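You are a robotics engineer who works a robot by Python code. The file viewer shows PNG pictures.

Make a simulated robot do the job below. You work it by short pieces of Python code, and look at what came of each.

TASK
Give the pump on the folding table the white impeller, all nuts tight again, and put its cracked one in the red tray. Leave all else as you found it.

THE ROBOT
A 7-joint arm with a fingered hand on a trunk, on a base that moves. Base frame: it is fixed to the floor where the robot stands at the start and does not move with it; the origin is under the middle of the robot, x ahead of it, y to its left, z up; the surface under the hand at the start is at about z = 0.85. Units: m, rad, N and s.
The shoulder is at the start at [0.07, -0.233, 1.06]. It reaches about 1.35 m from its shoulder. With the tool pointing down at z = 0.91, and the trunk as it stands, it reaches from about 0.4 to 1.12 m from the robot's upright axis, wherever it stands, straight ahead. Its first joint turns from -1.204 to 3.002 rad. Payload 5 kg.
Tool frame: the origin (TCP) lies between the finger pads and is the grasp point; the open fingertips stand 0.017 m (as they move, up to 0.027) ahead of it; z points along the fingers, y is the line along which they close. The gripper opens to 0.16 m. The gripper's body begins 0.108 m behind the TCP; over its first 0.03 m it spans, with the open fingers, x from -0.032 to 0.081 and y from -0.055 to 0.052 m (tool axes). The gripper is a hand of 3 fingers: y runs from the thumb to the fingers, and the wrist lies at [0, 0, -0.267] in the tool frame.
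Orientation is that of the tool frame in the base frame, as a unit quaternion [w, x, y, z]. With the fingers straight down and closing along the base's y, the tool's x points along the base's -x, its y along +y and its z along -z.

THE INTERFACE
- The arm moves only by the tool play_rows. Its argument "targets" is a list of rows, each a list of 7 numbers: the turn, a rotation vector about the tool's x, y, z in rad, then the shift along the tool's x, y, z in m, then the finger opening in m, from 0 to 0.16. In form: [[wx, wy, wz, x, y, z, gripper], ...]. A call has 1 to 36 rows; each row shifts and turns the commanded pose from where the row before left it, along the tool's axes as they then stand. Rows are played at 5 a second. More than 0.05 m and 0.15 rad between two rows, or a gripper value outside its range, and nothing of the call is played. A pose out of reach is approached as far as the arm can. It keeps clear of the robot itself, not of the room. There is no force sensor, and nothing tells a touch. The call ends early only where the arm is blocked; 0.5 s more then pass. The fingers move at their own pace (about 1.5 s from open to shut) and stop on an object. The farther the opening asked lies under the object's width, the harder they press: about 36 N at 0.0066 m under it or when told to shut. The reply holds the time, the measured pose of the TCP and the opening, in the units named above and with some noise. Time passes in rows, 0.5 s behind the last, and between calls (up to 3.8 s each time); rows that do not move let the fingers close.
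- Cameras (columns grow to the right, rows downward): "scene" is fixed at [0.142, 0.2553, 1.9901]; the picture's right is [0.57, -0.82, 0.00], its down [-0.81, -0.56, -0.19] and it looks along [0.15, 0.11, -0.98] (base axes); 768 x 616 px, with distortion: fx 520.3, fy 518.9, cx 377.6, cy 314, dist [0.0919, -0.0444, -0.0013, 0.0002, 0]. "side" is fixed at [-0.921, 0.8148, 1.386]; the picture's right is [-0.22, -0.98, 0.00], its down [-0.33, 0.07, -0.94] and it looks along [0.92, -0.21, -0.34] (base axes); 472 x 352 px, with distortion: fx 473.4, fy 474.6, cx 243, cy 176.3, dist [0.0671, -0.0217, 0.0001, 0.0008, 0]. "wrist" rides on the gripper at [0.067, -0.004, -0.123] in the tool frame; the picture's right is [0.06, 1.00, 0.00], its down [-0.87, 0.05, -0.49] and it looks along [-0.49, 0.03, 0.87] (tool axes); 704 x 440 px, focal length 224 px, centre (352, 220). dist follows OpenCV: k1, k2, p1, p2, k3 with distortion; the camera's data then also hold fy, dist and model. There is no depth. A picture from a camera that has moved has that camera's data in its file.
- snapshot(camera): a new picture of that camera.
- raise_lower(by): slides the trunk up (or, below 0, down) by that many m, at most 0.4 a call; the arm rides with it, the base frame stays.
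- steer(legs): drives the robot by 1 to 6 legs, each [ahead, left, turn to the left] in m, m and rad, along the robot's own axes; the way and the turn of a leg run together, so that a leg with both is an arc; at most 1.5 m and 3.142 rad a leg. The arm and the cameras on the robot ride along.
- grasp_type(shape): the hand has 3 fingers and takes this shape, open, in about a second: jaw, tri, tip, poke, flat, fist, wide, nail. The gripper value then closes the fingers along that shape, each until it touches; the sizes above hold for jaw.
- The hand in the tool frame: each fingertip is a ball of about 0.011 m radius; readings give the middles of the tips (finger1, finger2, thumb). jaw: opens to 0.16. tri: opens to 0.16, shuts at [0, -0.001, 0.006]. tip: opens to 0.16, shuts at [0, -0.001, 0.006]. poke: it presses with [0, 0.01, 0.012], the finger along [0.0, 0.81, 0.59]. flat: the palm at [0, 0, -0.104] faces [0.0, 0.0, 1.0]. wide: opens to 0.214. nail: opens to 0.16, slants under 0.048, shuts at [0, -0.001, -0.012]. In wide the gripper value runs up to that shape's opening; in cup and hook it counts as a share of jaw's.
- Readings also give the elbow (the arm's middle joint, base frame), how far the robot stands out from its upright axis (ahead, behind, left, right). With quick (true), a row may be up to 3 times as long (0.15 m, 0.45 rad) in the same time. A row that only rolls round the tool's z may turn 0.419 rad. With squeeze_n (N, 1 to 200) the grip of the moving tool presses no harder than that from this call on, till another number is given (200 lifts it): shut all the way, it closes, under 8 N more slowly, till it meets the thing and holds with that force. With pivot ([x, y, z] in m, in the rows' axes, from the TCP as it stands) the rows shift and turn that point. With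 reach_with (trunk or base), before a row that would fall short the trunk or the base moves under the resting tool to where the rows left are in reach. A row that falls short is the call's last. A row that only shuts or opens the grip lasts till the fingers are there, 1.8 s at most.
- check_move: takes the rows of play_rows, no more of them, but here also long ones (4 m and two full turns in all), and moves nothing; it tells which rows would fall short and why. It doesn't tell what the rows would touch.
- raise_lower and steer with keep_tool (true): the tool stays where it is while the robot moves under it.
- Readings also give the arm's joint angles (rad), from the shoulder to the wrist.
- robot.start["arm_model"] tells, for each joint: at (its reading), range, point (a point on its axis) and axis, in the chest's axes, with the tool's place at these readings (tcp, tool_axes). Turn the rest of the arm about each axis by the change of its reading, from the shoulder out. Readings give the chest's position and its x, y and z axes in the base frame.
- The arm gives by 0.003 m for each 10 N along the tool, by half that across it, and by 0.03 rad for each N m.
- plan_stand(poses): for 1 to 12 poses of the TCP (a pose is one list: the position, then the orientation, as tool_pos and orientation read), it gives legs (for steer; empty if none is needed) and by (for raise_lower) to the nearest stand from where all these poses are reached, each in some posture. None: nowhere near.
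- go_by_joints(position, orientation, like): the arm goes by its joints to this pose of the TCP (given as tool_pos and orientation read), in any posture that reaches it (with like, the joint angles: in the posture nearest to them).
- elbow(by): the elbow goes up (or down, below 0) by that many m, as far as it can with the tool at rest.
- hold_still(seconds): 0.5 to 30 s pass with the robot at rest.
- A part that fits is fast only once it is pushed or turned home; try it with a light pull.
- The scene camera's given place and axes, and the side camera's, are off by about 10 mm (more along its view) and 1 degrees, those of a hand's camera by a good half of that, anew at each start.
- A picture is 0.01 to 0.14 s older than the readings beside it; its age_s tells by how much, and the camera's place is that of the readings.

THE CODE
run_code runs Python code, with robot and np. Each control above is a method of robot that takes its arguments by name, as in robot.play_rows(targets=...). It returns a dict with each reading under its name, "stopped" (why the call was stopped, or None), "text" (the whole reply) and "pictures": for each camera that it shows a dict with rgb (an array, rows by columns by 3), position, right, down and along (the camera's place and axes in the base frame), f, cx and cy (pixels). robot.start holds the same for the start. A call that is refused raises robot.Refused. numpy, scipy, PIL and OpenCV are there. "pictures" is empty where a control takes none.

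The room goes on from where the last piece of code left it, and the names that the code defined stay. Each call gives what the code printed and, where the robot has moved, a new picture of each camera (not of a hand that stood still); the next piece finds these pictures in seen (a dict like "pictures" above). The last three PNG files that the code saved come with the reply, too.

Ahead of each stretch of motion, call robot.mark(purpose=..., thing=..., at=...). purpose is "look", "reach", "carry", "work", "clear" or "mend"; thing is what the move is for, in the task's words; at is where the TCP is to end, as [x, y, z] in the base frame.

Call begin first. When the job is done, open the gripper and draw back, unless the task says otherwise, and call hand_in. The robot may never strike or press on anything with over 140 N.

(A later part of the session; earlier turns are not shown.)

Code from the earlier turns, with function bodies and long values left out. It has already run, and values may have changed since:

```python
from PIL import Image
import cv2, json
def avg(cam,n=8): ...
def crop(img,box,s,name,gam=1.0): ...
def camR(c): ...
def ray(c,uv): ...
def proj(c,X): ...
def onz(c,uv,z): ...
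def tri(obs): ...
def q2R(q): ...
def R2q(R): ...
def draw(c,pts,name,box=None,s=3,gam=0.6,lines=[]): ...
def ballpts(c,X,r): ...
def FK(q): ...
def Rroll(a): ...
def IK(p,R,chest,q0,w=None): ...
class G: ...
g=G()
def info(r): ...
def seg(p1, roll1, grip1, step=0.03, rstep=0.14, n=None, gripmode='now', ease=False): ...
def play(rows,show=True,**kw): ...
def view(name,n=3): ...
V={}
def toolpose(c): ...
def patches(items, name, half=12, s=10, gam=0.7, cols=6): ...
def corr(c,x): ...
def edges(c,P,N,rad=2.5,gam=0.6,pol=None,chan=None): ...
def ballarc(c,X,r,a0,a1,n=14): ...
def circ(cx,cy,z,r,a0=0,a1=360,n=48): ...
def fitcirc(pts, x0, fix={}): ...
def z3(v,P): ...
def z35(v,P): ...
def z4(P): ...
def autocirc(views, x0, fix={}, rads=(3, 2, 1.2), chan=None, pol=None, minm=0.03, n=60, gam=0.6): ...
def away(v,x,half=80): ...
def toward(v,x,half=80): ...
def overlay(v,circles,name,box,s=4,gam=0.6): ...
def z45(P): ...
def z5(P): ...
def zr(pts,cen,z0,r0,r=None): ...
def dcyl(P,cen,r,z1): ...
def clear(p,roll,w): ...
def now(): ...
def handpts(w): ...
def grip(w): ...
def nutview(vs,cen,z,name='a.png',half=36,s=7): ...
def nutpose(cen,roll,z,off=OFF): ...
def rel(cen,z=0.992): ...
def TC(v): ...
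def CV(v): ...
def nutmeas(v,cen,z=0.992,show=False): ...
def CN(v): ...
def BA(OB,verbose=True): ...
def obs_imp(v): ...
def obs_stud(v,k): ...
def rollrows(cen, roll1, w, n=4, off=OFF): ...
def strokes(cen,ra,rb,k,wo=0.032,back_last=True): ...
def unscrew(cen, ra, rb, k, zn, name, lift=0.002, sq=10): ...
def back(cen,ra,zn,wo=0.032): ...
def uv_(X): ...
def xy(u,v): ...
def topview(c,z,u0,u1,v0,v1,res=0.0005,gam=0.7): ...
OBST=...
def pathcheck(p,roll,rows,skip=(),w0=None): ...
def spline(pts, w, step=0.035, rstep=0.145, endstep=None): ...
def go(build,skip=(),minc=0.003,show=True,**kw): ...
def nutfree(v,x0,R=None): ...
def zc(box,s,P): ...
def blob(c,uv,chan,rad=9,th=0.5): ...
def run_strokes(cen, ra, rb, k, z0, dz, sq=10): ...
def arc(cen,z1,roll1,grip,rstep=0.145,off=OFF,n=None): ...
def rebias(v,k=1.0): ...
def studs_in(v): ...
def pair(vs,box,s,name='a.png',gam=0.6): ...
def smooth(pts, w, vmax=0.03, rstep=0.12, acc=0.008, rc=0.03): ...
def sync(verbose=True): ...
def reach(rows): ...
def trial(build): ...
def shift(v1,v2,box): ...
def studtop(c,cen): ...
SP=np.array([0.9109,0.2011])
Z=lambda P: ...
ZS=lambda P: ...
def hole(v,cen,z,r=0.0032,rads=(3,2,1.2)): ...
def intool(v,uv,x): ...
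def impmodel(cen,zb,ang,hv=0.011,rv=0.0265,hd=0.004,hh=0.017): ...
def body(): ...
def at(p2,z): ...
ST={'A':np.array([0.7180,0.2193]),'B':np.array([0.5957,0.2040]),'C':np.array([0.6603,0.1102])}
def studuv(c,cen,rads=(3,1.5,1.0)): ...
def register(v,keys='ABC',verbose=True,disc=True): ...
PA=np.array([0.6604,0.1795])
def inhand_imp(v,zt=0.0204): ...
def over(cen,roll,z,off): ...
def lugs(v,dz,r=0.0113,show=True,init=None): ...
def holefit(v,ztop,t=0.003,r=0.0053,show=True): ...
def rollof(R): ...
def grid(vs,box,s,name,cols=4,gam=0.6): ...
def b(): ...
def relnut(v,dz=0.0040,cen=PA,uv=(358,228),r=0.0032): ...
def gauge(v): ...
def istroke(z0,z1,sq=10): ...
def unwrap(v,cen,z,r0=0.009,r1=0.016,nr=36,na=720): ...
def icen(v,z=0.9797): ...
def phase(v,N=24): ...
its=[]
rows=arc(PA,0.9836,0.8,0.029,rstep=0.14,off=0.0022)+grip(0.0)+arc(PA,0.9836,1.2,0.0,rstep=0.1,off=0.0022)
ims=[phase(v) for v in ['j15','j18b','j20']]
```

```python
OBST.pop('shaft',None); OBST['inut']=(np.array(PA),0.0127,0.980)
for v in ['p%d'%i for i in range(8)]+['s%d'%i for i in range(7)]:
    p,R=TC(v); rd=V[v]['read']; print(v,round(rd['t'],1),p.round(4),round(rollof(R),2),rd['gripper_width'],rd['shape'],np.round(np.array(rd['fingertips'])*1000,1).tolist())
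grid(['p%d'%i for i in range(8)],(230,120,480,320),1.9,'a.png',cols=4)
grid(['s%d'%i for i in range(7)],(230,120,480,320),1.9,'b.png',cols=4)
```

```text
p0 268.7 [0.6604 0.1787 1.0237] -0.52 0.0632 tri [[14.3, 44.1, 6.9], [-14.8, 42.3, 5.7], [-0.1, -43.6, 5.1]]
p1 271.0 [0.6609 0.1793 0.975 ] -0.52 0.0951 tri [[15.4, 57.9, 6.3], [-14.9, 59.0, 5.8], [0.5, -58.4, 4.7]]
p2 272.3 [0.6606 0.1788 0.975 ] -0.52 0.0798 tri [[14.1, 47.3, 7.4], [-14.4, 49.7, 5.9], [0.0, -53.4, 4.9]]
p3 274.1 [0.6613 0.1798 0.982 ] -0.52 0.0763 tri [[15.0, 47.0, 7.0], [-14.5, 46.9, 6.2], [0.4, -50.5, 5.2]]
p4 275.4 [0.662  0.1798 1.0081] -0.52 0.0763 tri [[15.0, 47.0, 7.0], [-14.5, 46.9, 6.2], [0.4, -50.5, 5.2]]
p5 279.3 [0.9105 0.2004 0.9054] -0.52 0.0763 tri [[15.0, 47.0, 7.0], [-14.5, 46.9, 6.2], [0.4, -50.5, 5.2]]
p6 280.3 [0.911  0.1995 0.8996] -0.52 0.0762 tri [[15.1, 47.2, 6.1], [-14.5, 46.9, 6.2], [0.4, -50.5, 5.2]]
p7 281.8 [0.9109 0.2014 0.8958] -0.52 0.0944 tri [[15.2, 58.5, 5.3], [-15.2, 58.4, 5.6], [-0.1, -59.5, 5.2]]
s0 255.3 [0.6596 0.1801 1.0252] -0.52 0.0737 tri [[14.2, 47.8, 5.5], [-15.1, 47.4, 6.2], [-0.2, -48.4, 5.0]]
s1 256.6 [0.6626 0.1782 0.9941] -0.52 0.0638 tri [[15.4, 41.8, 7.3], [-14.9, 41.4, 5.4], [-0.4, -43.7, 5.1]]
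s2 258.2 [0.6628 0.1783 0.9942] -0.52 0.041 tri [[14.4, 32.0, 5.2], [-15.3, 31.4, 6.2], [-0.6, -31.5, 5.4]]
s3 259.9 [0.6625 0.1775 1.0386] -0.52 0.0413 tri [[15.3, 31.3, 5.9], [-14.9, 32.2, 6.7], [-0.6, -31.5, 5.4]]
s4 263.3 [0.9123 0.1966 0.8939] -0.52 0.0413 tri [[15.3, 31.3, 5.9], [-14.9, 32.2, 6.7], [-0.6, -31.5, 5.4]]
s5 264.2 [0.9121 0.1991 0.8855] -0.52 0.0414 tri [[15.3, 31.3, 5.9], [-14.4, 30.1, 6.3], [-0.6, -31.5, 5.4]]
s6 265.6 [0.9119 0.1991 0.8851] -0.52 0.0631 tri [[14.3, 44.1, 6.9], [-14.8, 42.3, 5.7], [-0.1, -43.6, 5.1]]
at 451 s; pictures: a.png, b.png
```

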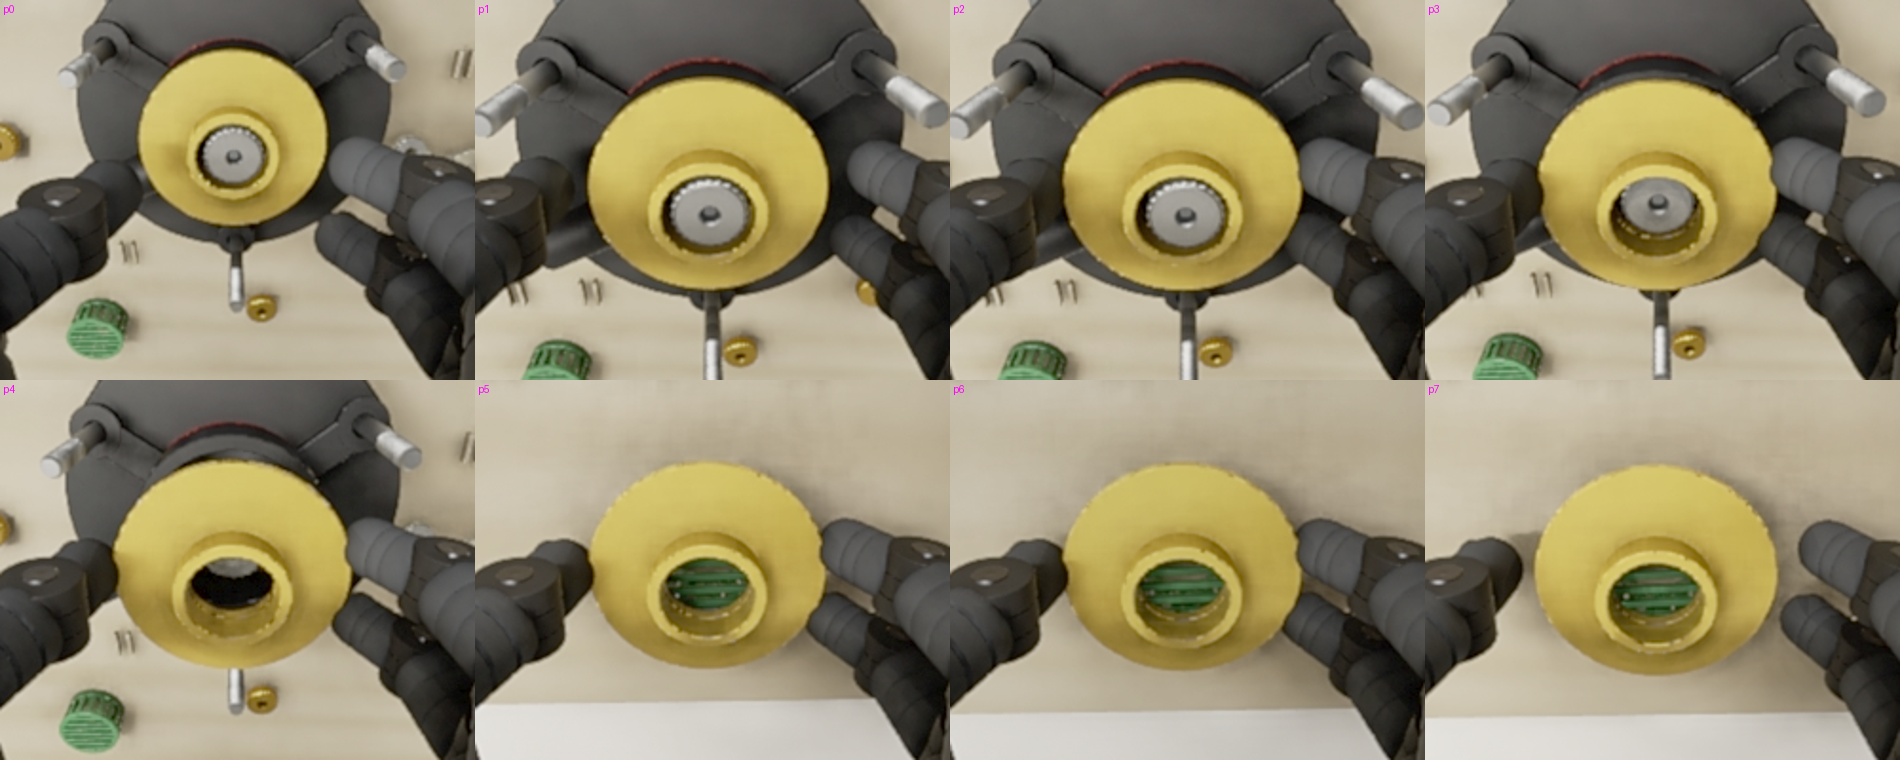

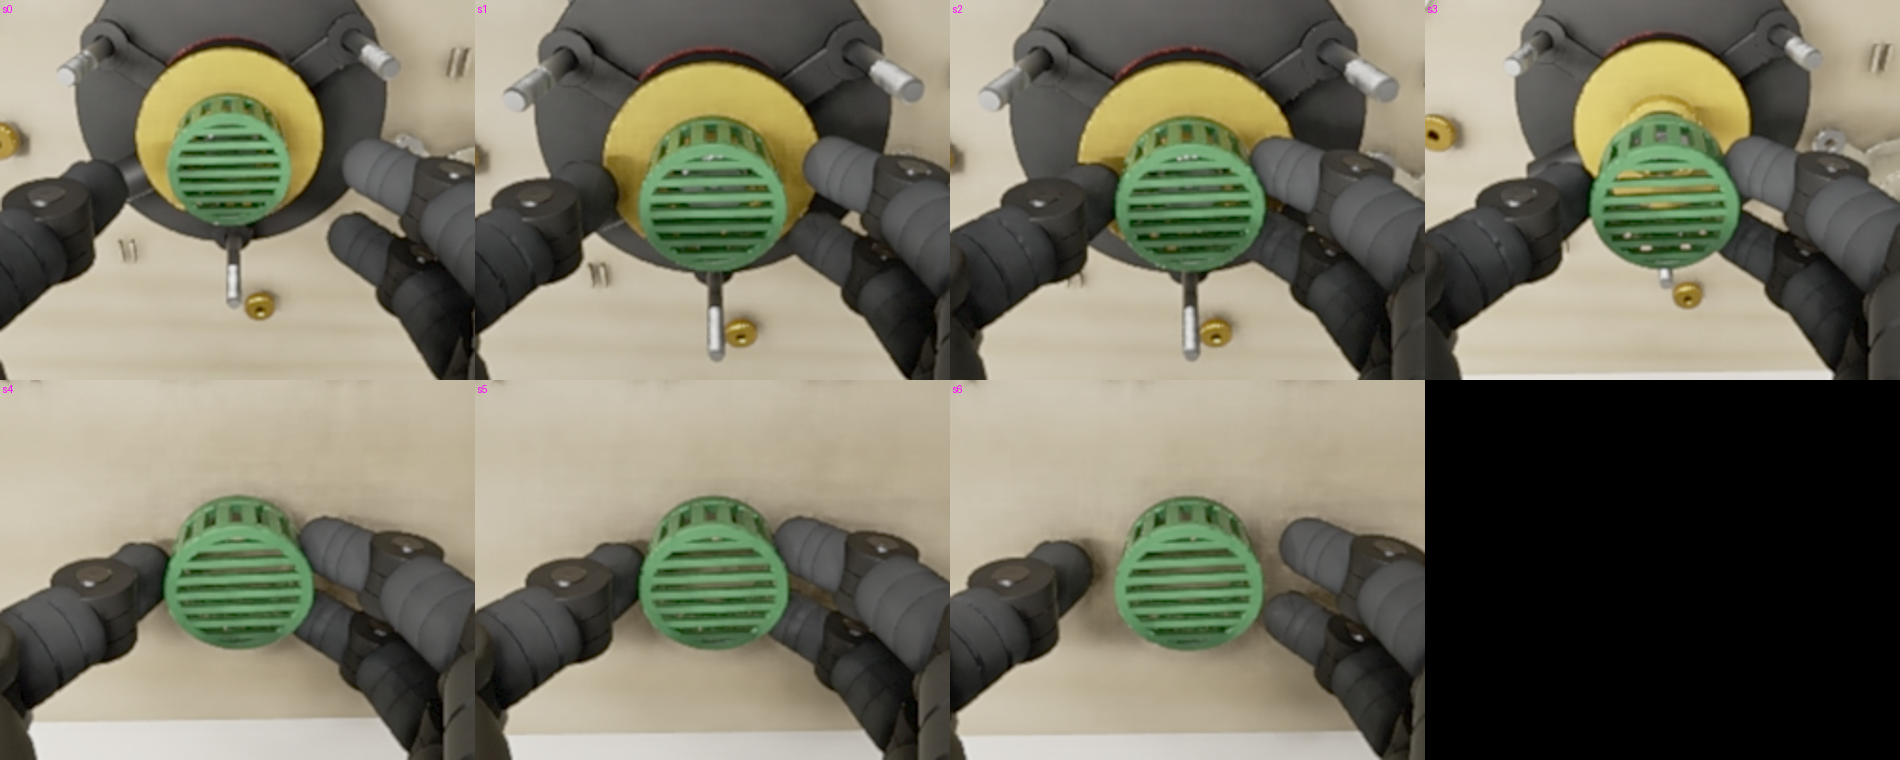

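```python
Y=[1,1,-2]
for vs in (['p7'],['p1'],['p2'],['p3'],['p6']):
    v=vs[0]; V[v].pop('shift',None); p,R=TC(v); cen=SP if p[0]>0.8 else PA
    x,e,n=autocirc([(v,0,360)],[*cen,p[2]-0.006,0.0427],fix={3:0.0427},chan=Y,pol=-1,n=90,rads=(4,2,1.2)); print(v,x,e,n,'in tool',(R.T@(x[:3]-p)*1000).round(1))
    if v=='p7': YP=x[:2].copy(); YZ=x[2]
g.b=np.array([0.0002,0.0,0.0064])
robot.mark(purpose='reach',thing='yellow plate',at=[float(YP[0]),float(YP[1]),0.895])
def b():
    p0=g.p.copy()
    rows=smooth([(p0+[0,0,0.055],1.1),(at((PA+YP)/2,1.04),0.3),(nutpose(YP,-0.52,0.975,0.0007),-0.52),(nutpose(YP,-0.52,0.920,0.0007),-0.52)],0.03,vmax=0.035,rstep=0.14,acc=0.009)
    for i,row in enumerate(rows): row[6]=float(np.interp(i,[3,10],[0.029,0.098]))
    g.grip=0.098
    return rows
rows=trial(b); ok,t=reach(rows); print(len(rows),ok,t,pathcheck(g.p,g.roll,rows,skip=('hous','inut')))
```

```text
p7 [0.9124 0.2019 0.8894 0.0427] 0.29 82 in tool [-1.5 -0.3  6.4]
p1 [0.66   0.1787 0.9692 0.0427] 0.38 80 in tool [ 1.1 -0.1  5.7]
p2 [0.6604 0.1783 0.9693 0.0427] 0.38 78 in tool [ 0.4 -0.3  5.7]
p3 [0.6612 0.1793 0.9759 0.0427] 0.42 83 in tool [ 0.4 -0.4  6.2]
p6 [0.9123 0.2002 0.8907 0.0427] 0.28 78 in tool [-1.4 -0.1  8.9]
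18 True every row is in reach
fingertips at the last pose, as now bent (base frame): [[0.886, 0.215, 0.913], [0.913, 0.229, 0.912], [0.925, 0.177, 0.915]] (np.float64(0.0048), 'A', 0)
at 451 s; pictures: scene, wrist, side
```

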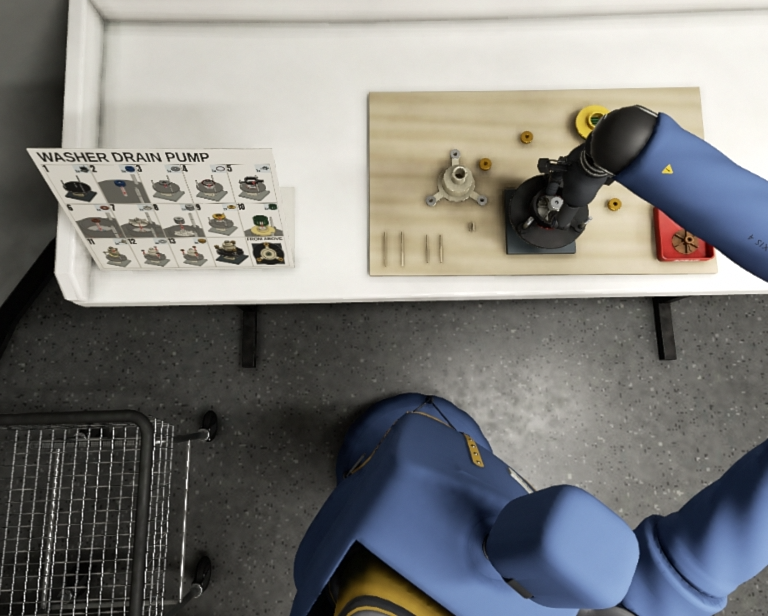

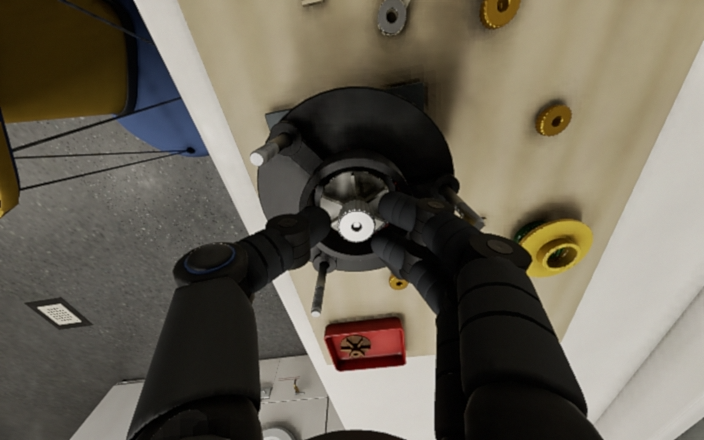

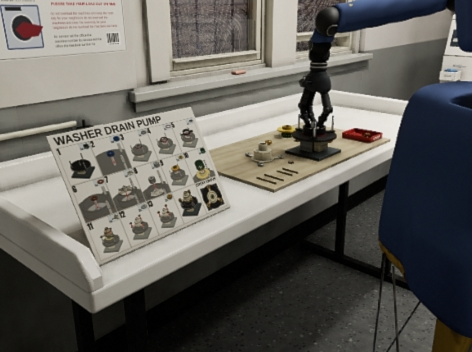

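```python
r=go(b,skip=('hous','inut'))
view('q0'); rebias('q0')
def yfit(v,cen,z):
    p,R=TC(v); x,e,n=autocirc([(v,0,360)],[*cen,z,0.0427],fix={3:0.0427},chan=Y,pol=-1,n=90,rads=(5,2,1.2)); d=R.T@(x[:3]-p); print(v,x,e,n,'in tool',(d*1000).round(1)); return x,d
x,d=yfit('q0',YP,YZ)
```

```text
rows 18 clearance (np.float64(0.0048), 'A', 0)
t 456.0 pos [0.9128, 0.2013, 0.919] cmd [0.9126 0.2013 0.9136] roll -0.52 dR [-0.003  0.003 -0.009] w 0.0979 stop None
  tips [[0.0145, 0.0584, 0.0065], [-0.0154, 0.059, 0.0068], [0.0002, -0.0615, 0.0052]] q [2.129, -0.25, -2.321, 0.948, -1.134, 0.941, 0.686]
bias mm [-0.2 -0.1  5.3] tilt [-0.0017  0.0028 -0.0098]
q0 [0.9129 0.2021 0.8884 0.0427] 0.28 85 in tool [-1.1  0.6 30.5]
at 456 s; pictures: scene, wrist, side
```

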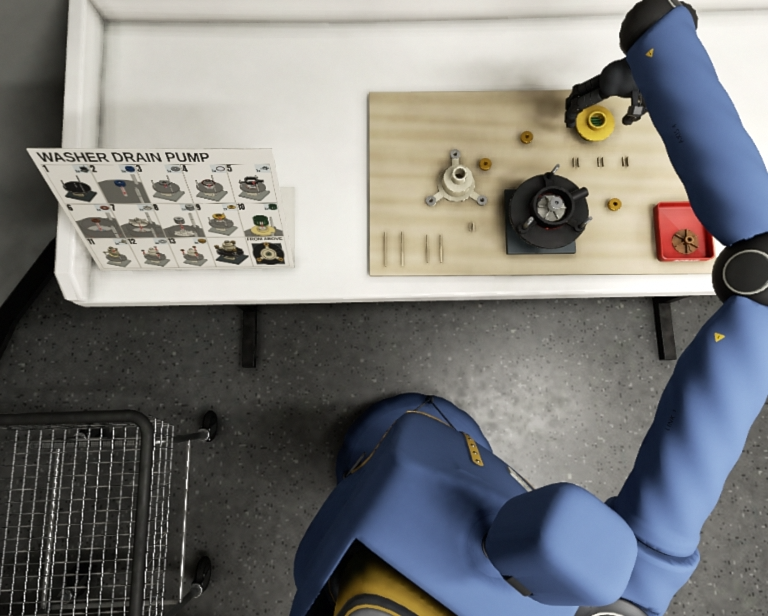

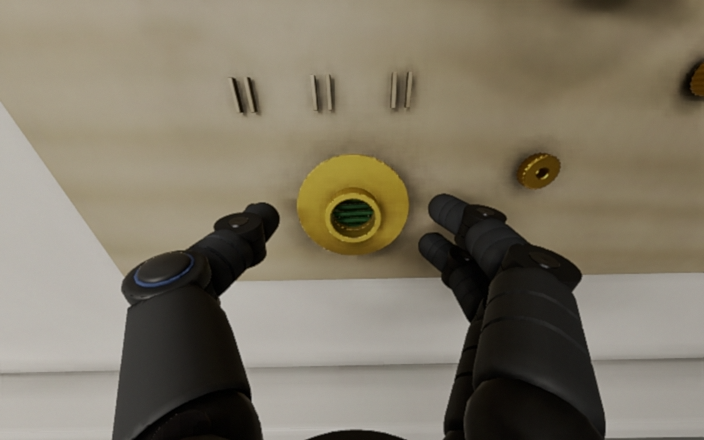

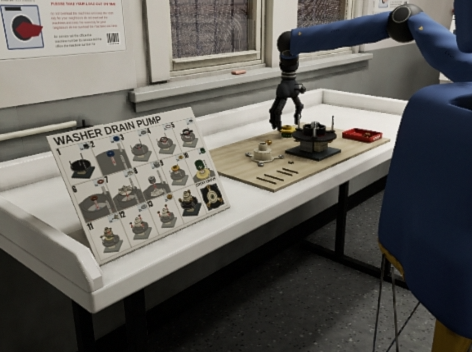

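```python
d=g.R@np.array([-0.0011,0.0008,0.0248]); p0=g.p.copy()
r=play(seg(p0+d*0.45,-0.52,0.098,n=1)+seg(p0+d*0.82,-0.52,0.098,n=1)+seg(p0+d,-0.52,0.098,n=1))
view('q1'); x,d=yfit('q1',YP,YZ)
grid(['p1','q1'],(230,120,480,320),3.5,'a.png',cols=2)
```

```text
t 457.1 pos [0.9127, 0.2023, 0.8948] cmd [0.9131 0.2025 0.8888] roll -0.52 dR [-0.003  0.003 -0.009] w 0.0979 stop None
  tips [[0.0145, 0.0584, 0.0065], [-0.0154, 0.059, 0.0068], [0.0002, -0.0615, 0.0052]] q [2.086, -0.237, -2.279, 0.946, -1.166, 0.876, 0.672]
q1 [0.9122 0.2015 0.8895 0.0427] 0.29 83 in tool [ 0.9 -0.3  4.5]
at 457 s; pictures: scene, wrist, side, a.png
```

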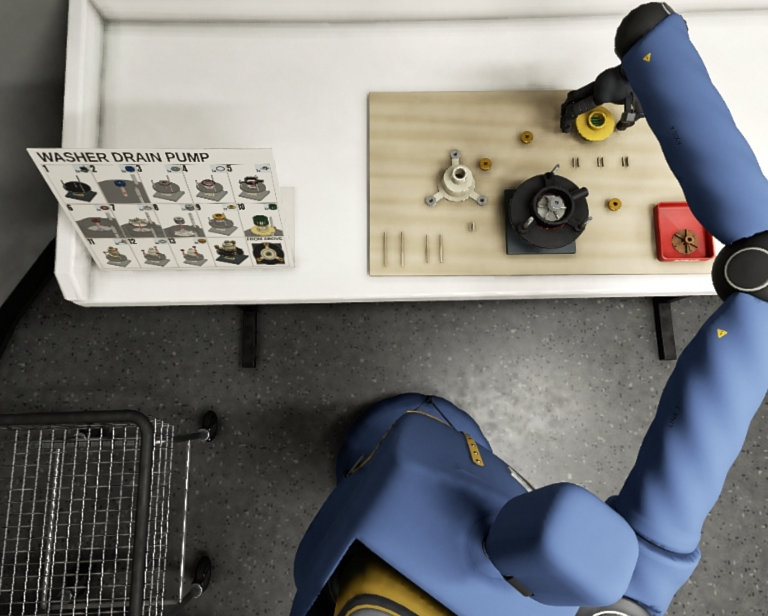

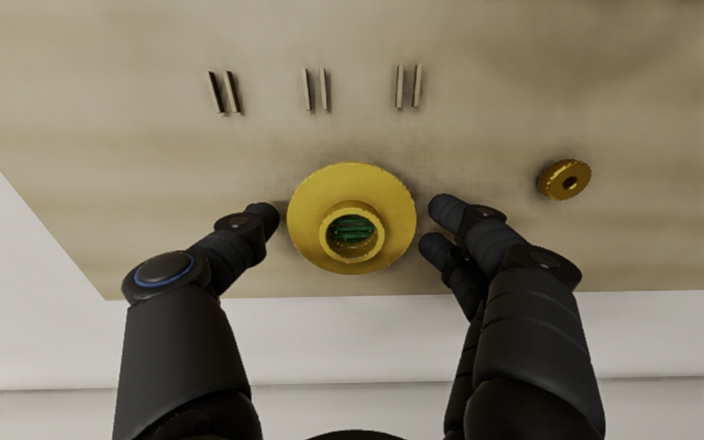

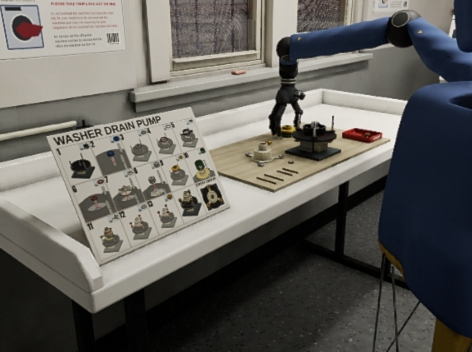

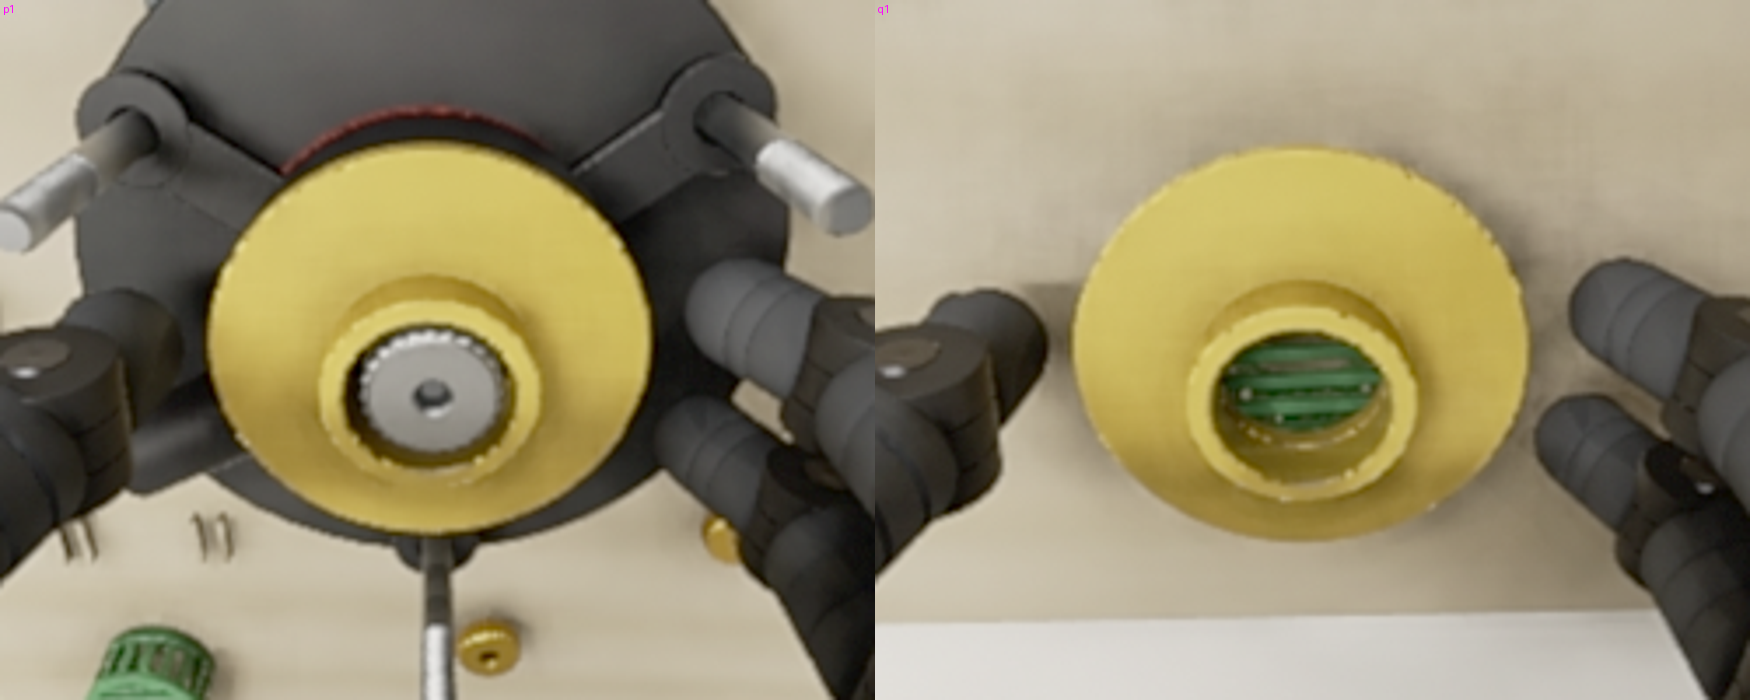

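```python
robot.mark(purpose='carry',thing='yellow plate',at=[float(PA[0]),float(PA[1]),0.974])
r=play(grip(0.0),squeeze_n=6)
view('q2'); x,d=yfit('q2',YP,YZ)
OBST.pop('plate',None); OBST.pop('collar',None); OBST['strainer']=(np.array(SP),0.0247,0.887)
grid(['p2','q2'],(230,120,480,320),3.5,'a.png',cols=2)
def b():
    p0=g.p.copy()
    return smooth([(p0+[0,0,0.08],-0.52),(at(PA+(YP-PA)*0.6,1.035),-0.52),(nutpose(PA,-0.52,1.037,0.0),-0.52),(nutpose(PA,-0.52,0.998,0.0),-0.52)],0.0,vmax=0.028,acc=0.006)
rows=trial(b); ok,t=reach(rows); print(len(rows),ok,t)
P=g.p+g.b; R=g.R
for row in rows:
    P=P+R@np.array(row[3:6]); print(P.round(3),round(np.linalg.norm(P[:2]-ST['A'])-0.0427-0.004,3),round(P[2]-0.012-0.9975,3))
```

```text
t 458.9 pos [0.9134, 0.2015, 0.8935] cmd [0.9131 0.2025 0.8888] roll -0.52 dR [-0.003  0.003 -0.009] w 0.0757 stop None
  tips [[0.0147, 0.0482, 0.0058], [-0.0148, 0.0477, 0.006], [-0.0004, -0.0511, 0.005]] q [2.084, -0.237, -2.279, 0.946, -1.166, 0.878, 0.672]
q2 [0.9122 0.2011 0.8902 0.0427] 0.28 80 in tool [0.8 0.7 3.3]
18 True every row is in reach
fingertips at the last pose, as now bent (base frame): [[0.623, 0.214, 0.992], [0.65, 0.228, 0.992], [0.685, 0.135, 0.994]]
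[0.913 0.202 0.898] 0.149 -0.111
[0.913 0.202 0.908] 0.149 -0.102
[0.913 0.202 0.923] 0.149 -0.087
[0.91  0.202 0.943] 0.146 -0.066
[0.9   0.201 0.967] 0.136 -0.042
[0.884 0.2   0.988] 0.12 -0.022
[0.863 0.198 1.004] 0.1 -0.006
[0.84  0.196 1.016] 0.078 0.007
[0.816 0.193 1.026] 0.055 0.016
[0.791 0.191 1.032] 0.031 0.022
[0.765 0.189 1.035] 0.009 0.025
[0.739 0.186 1.036] -0.008 0.026
[0.712 0.184 1.036] -0.011 0.026
[0.687 0.182 1.033] 0.002 0.023
[0.668 0.18  1.024] 0.017 0.015
[0.661 0.18  1.011] 0.023 0.002
[0.66  0.18  1.002] 0.023 -0.008
[0.66  0.18  0.998] 0.023 -0.012
at 459 s; pictures: scene, wrist, side, a.png
```

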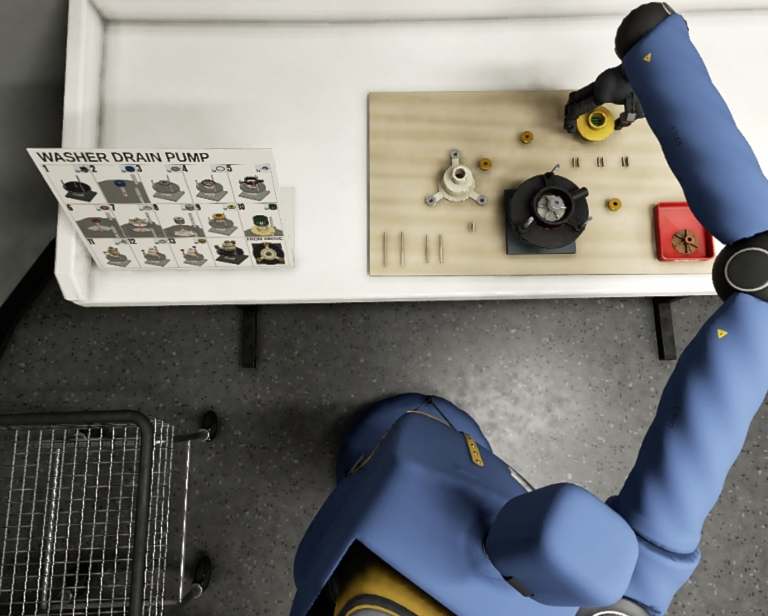

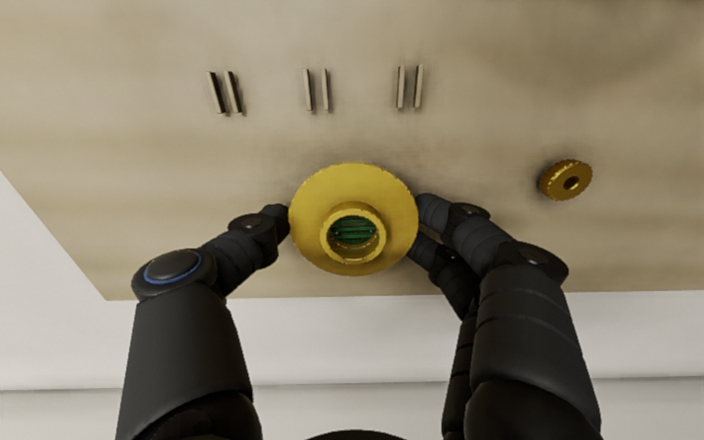

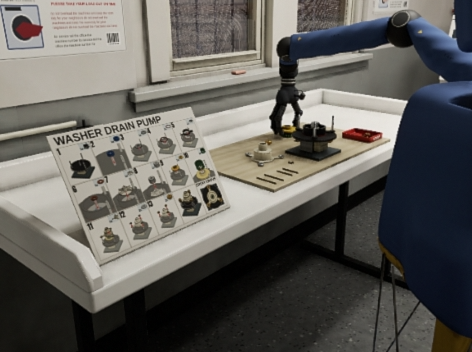

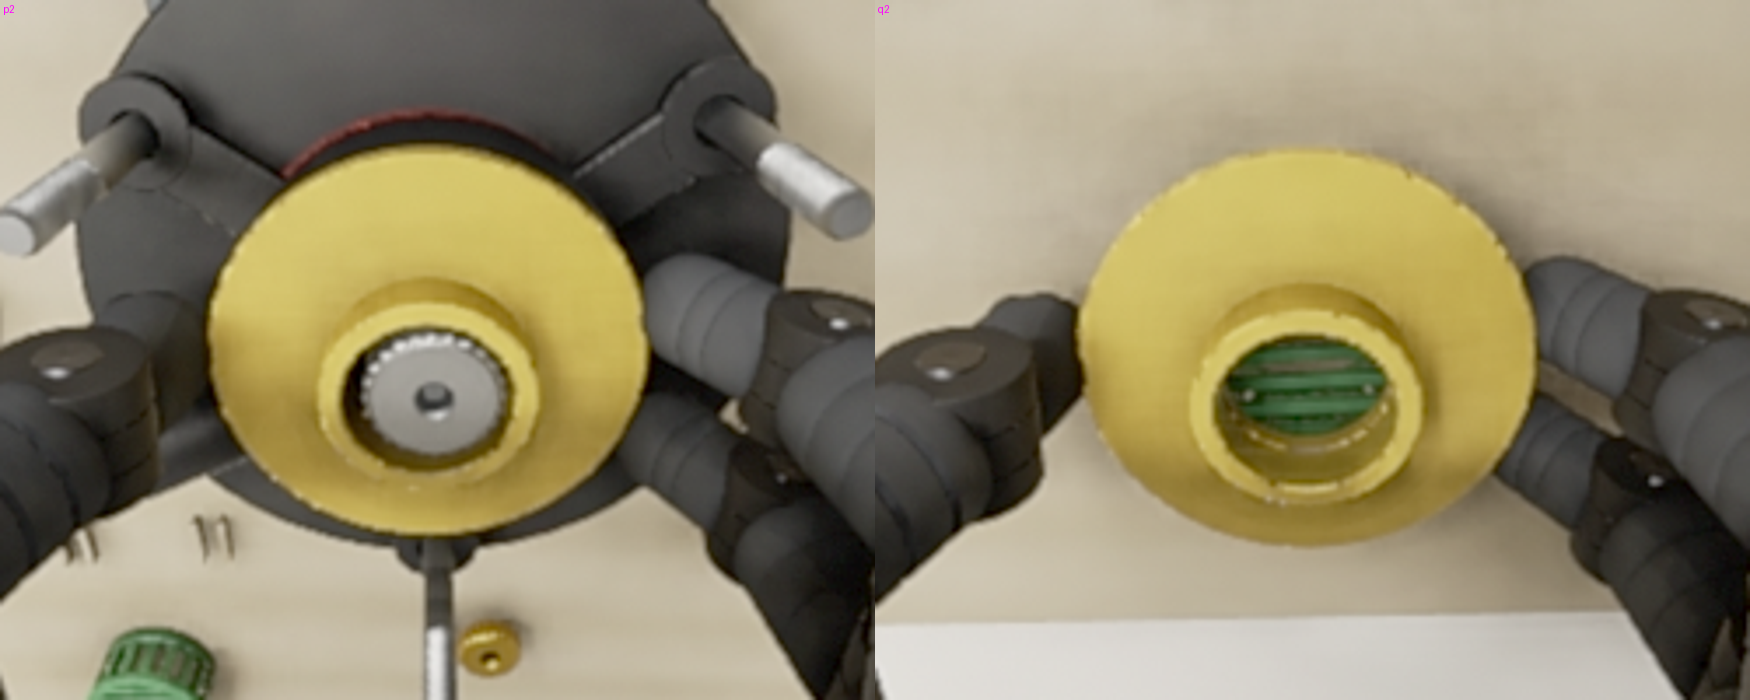

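```python
def b():
    p0=g.p.copy()
    rows=smooth([(p0+[0,0,0.08],-0.52),(at(PA+(YP-PA)*0.6,1.035),-0.52),(nutpose(PA,-0.52,1.037,0.0007),-0.52),(nutpose(PA,-0.52,0.995,0.0007),-0.52)],0.0,vmax=0.028,acc=0.006)
    return rows
rows=trial(b); print(pathcheck(g.p,g.roll,[r_[:6]+[0.077] for r_ in rows],skip=('strainer',)))
r=go(b,skip=('strainer','inut'))
view('q3'); rebias('q3'); register('q3'); p,R=TC('q3')
x,d=yfit('q3',PA,p[2]-0.0035); print('rel PA',((x[:2]-PA)*1000).round(1))
register('p1'); x1,d=yfit('p1',PA,0.969); print('p1 rel PA',((x1[:2]-PA)*1000).round(1))
register('p3'); x1,d=yfit('p3',PA,0.976); print('p3 rel PA',((x1[:2]-PA)*1000).round(1))
grid(['p3','q3'],(230,120,480,320),3.5,'a.png',cols=2)
```

```text
(np.float64(0.0139), 'B', 16)
rows 18 clearance (np.float64(0.013), 'hous', 17)
t 462.9 pos [0.6598, 0.1773, 0.995] cmd [0.6609 0.179  0.9897] roll -0.52 dR [-0.001  0.004 -0.009] w 0.0755 stop None
  tips [[0.0138, 0.0468, 0.0065], [-0.0148, 0.0477, 0.006], [-0.0004, -0.0511, 0.005]] q [2.323, 0.049, -1.915, 1.686, -1.178, 0.712, 1.136]
bias mm [-1.3 -0.9  4.8] tilt [-0.001   0.0039 -0.0091]
q3 shift [0.33 0.4  0.77] ['A', 'B', 'C'] 54 res [ 0.2  0.1 -0.   1.5 -0.3 -0.4  1.3  0.2]
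q3 [0.6583 0.1775 0.993  0.0427] 0.34 82 in tool [1.5 0.2 1.5]
rel PA [-2.1 -2. ]
p1 shift [0.33 0.17 0.93] ['B', 'C'] 78 res [ 0.   0.6 -0.2 -0.3  0.5 -0.4]
p1 [0.6603 0.1789 0.9702 0.0427] 0.38 80 in tool [ 0.7 -0.1  4.8]
p1 rel PA [-0.1 -0.6]
p3 shift [0.12 0.37 0.54] ['B', 'C'] 80 res [ 0.2  0.3 -0.1  0.2  0.6  0.6]
p3 [0.6613 0.1797 0.9764 0.0427] 0.42 83 in tool [ 0.1 -0.1  5.6]
p3 rel PA [0.9 0.2]
at 463 s; pictures: scene, wrist, side, a.png
```

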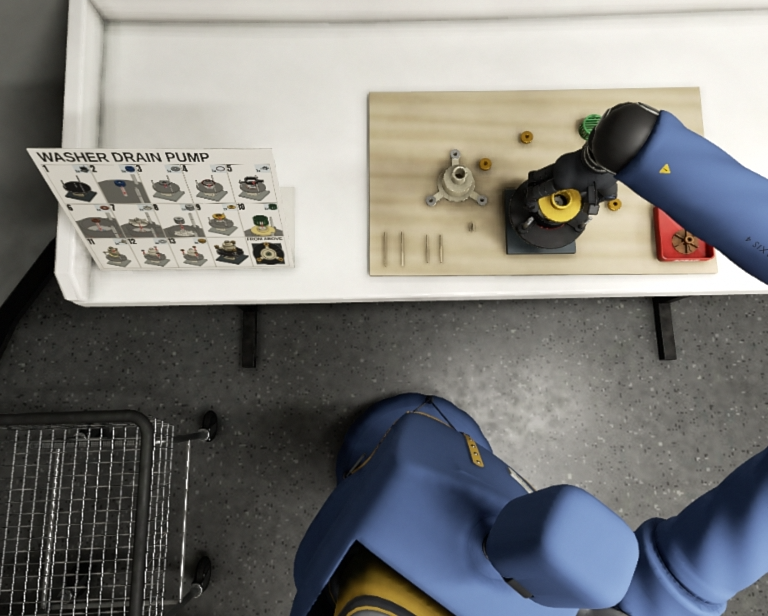

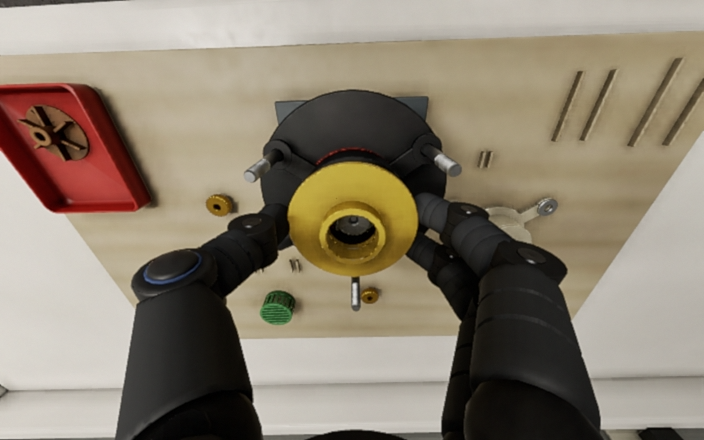

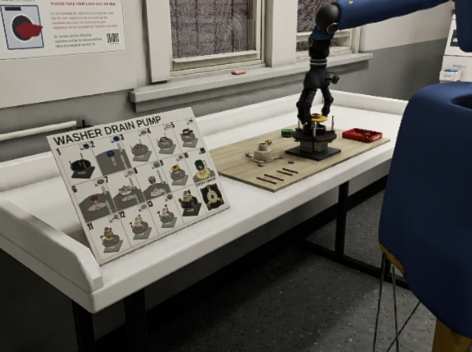

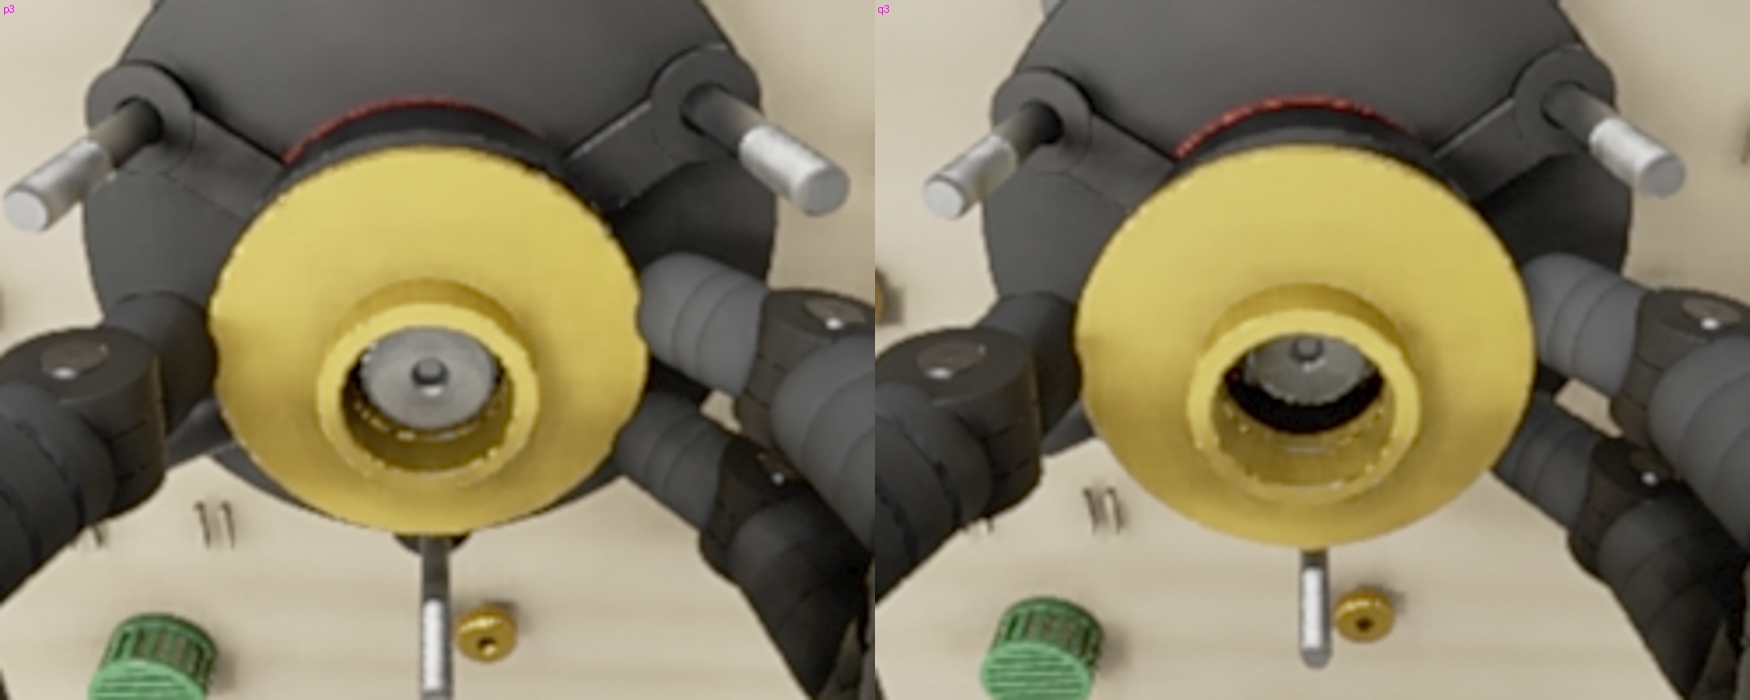

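```python
c=CV('h18'); x,e,n=autocirc([(c,120,300)],[*PA,0.965,0.035],fix={2:0.965},n=80,pol=1,rads=(3,2,1.2)); print('housing bore',x,e,n)
p0=g.p.copy()
r=play(seg(p0+[0.0020,0.0019,-0.005],-0.52,0.0,n=1)+seg(p0+[0.0020,0.0019,-0.0165],-0.52,0.0,n=2))
view('q4'); register('q4'); p,R=TC('q4')
x,d=yfit('q4',PA,p[2]-0.0025); print('rel PA',((x[:2]-PA)*1000).round(1))
grid(['p3','q4'],(230,120,480,320),3.5,'a.png',cols=2)
```

```text
housing bore [0.6595 0.1793 0.965  0.0347] 0.3 33
t 464.0 pos [0.6618, 0.18, 0.9799] cmd [0.6629 0.1809 0.9732] roll -0.52 dR [-0.001  0.004 -0.009] w 0.0755 stop None
  tips [[0.0138, 0.0468, 0.0065], [-0.0148, 0.0477, 0.006], [-0.0004, -0.0511, 0.005]] q [2.302, 0.045, -1.918, 1.691, -1.171, 0.688, 1.145]
q4 shift [-0.16  1.1  -0.23] ['B', 'C'] 67 res [-0.  -0.5  0.2  0.4 -0.2 -0.3]
q4 [0.6601 0.1797 0.9779 0.0427] 0.38 76 in tool [1.6 0.9 2. ]
rel PA [-0.3  0.2]
at 464 s; pictures: scene, wrist, side, a.png
```

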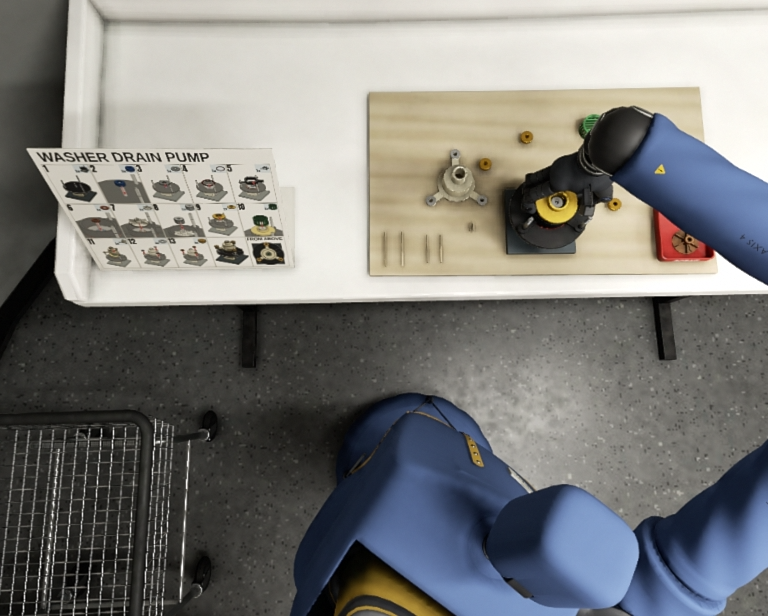

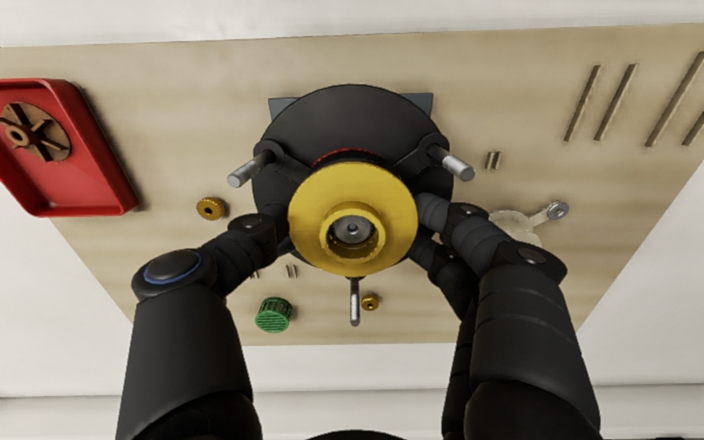

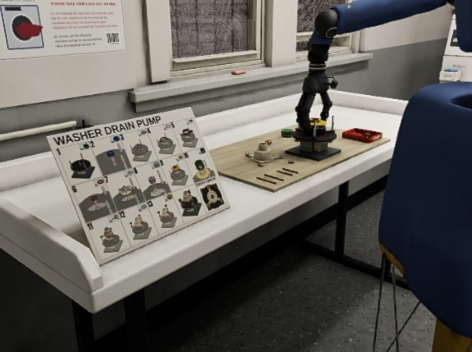

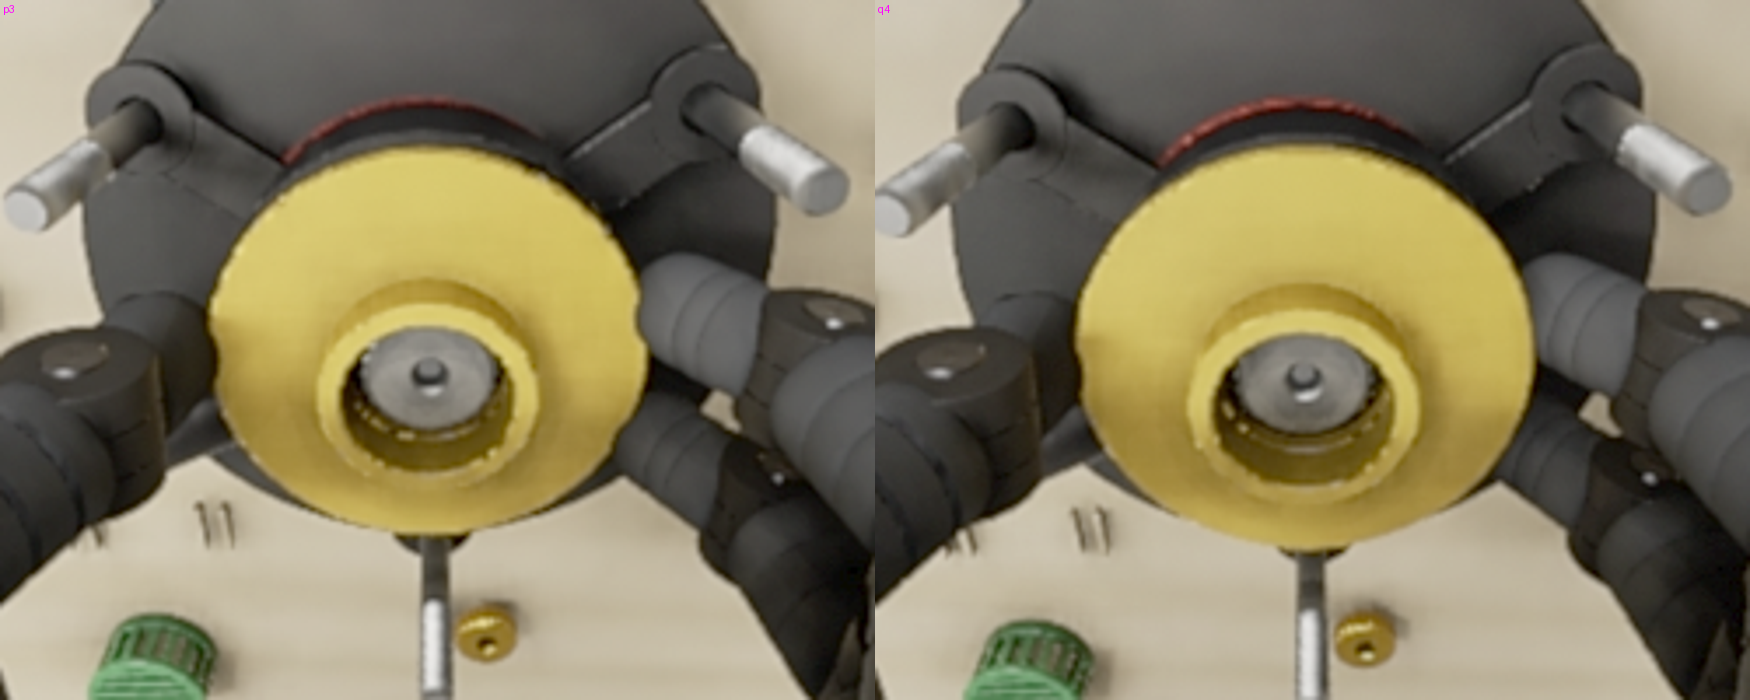

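```python
p0=g.p.copy()
r=play(seg(p0+[0.0001,-0.0002,-0.0085],-0.52,0.0,n=3))
view('q5'); register('q5'); p,R=TC('q5')
x,d=yfit('q5',PA,0.97); print('rel PA',((x[:2]-PA)*1000).round(1))
grid(['p2','q5'],(230,120,480,320),3.5,'a.png',cols=2)
```

```text
t 464.9 pos [0.663, 0.1807, 0.9727] cmd [0.663  0.1807 0.9647] roll -0.52 dR [ 0.003  0.003 -0.013] w 0.0751 stop None
  tips [[0.0138, 0.0468, 0.0065], [-0.0148, 0.0477, 0.006], [-0.0004, -0.0511, 0.005]] q [2.292, 0.049, -1.916, 1.695, -1.166, 0.677, 1.15]
q5 shift [-0.24  0.09  0.54] ['B', 'C'] 80 res [ 0.1 -0.6 -0.2  1.2  0.8 -0. ]
q5 [0.6604 0.1798 0.9739 0.0427] 0.4 78 in tool [ 2.2  0.4 -1.1]
rel PA [-0.   0.3]
at 465 s; pictures: scene, wrist, side, a.png
```

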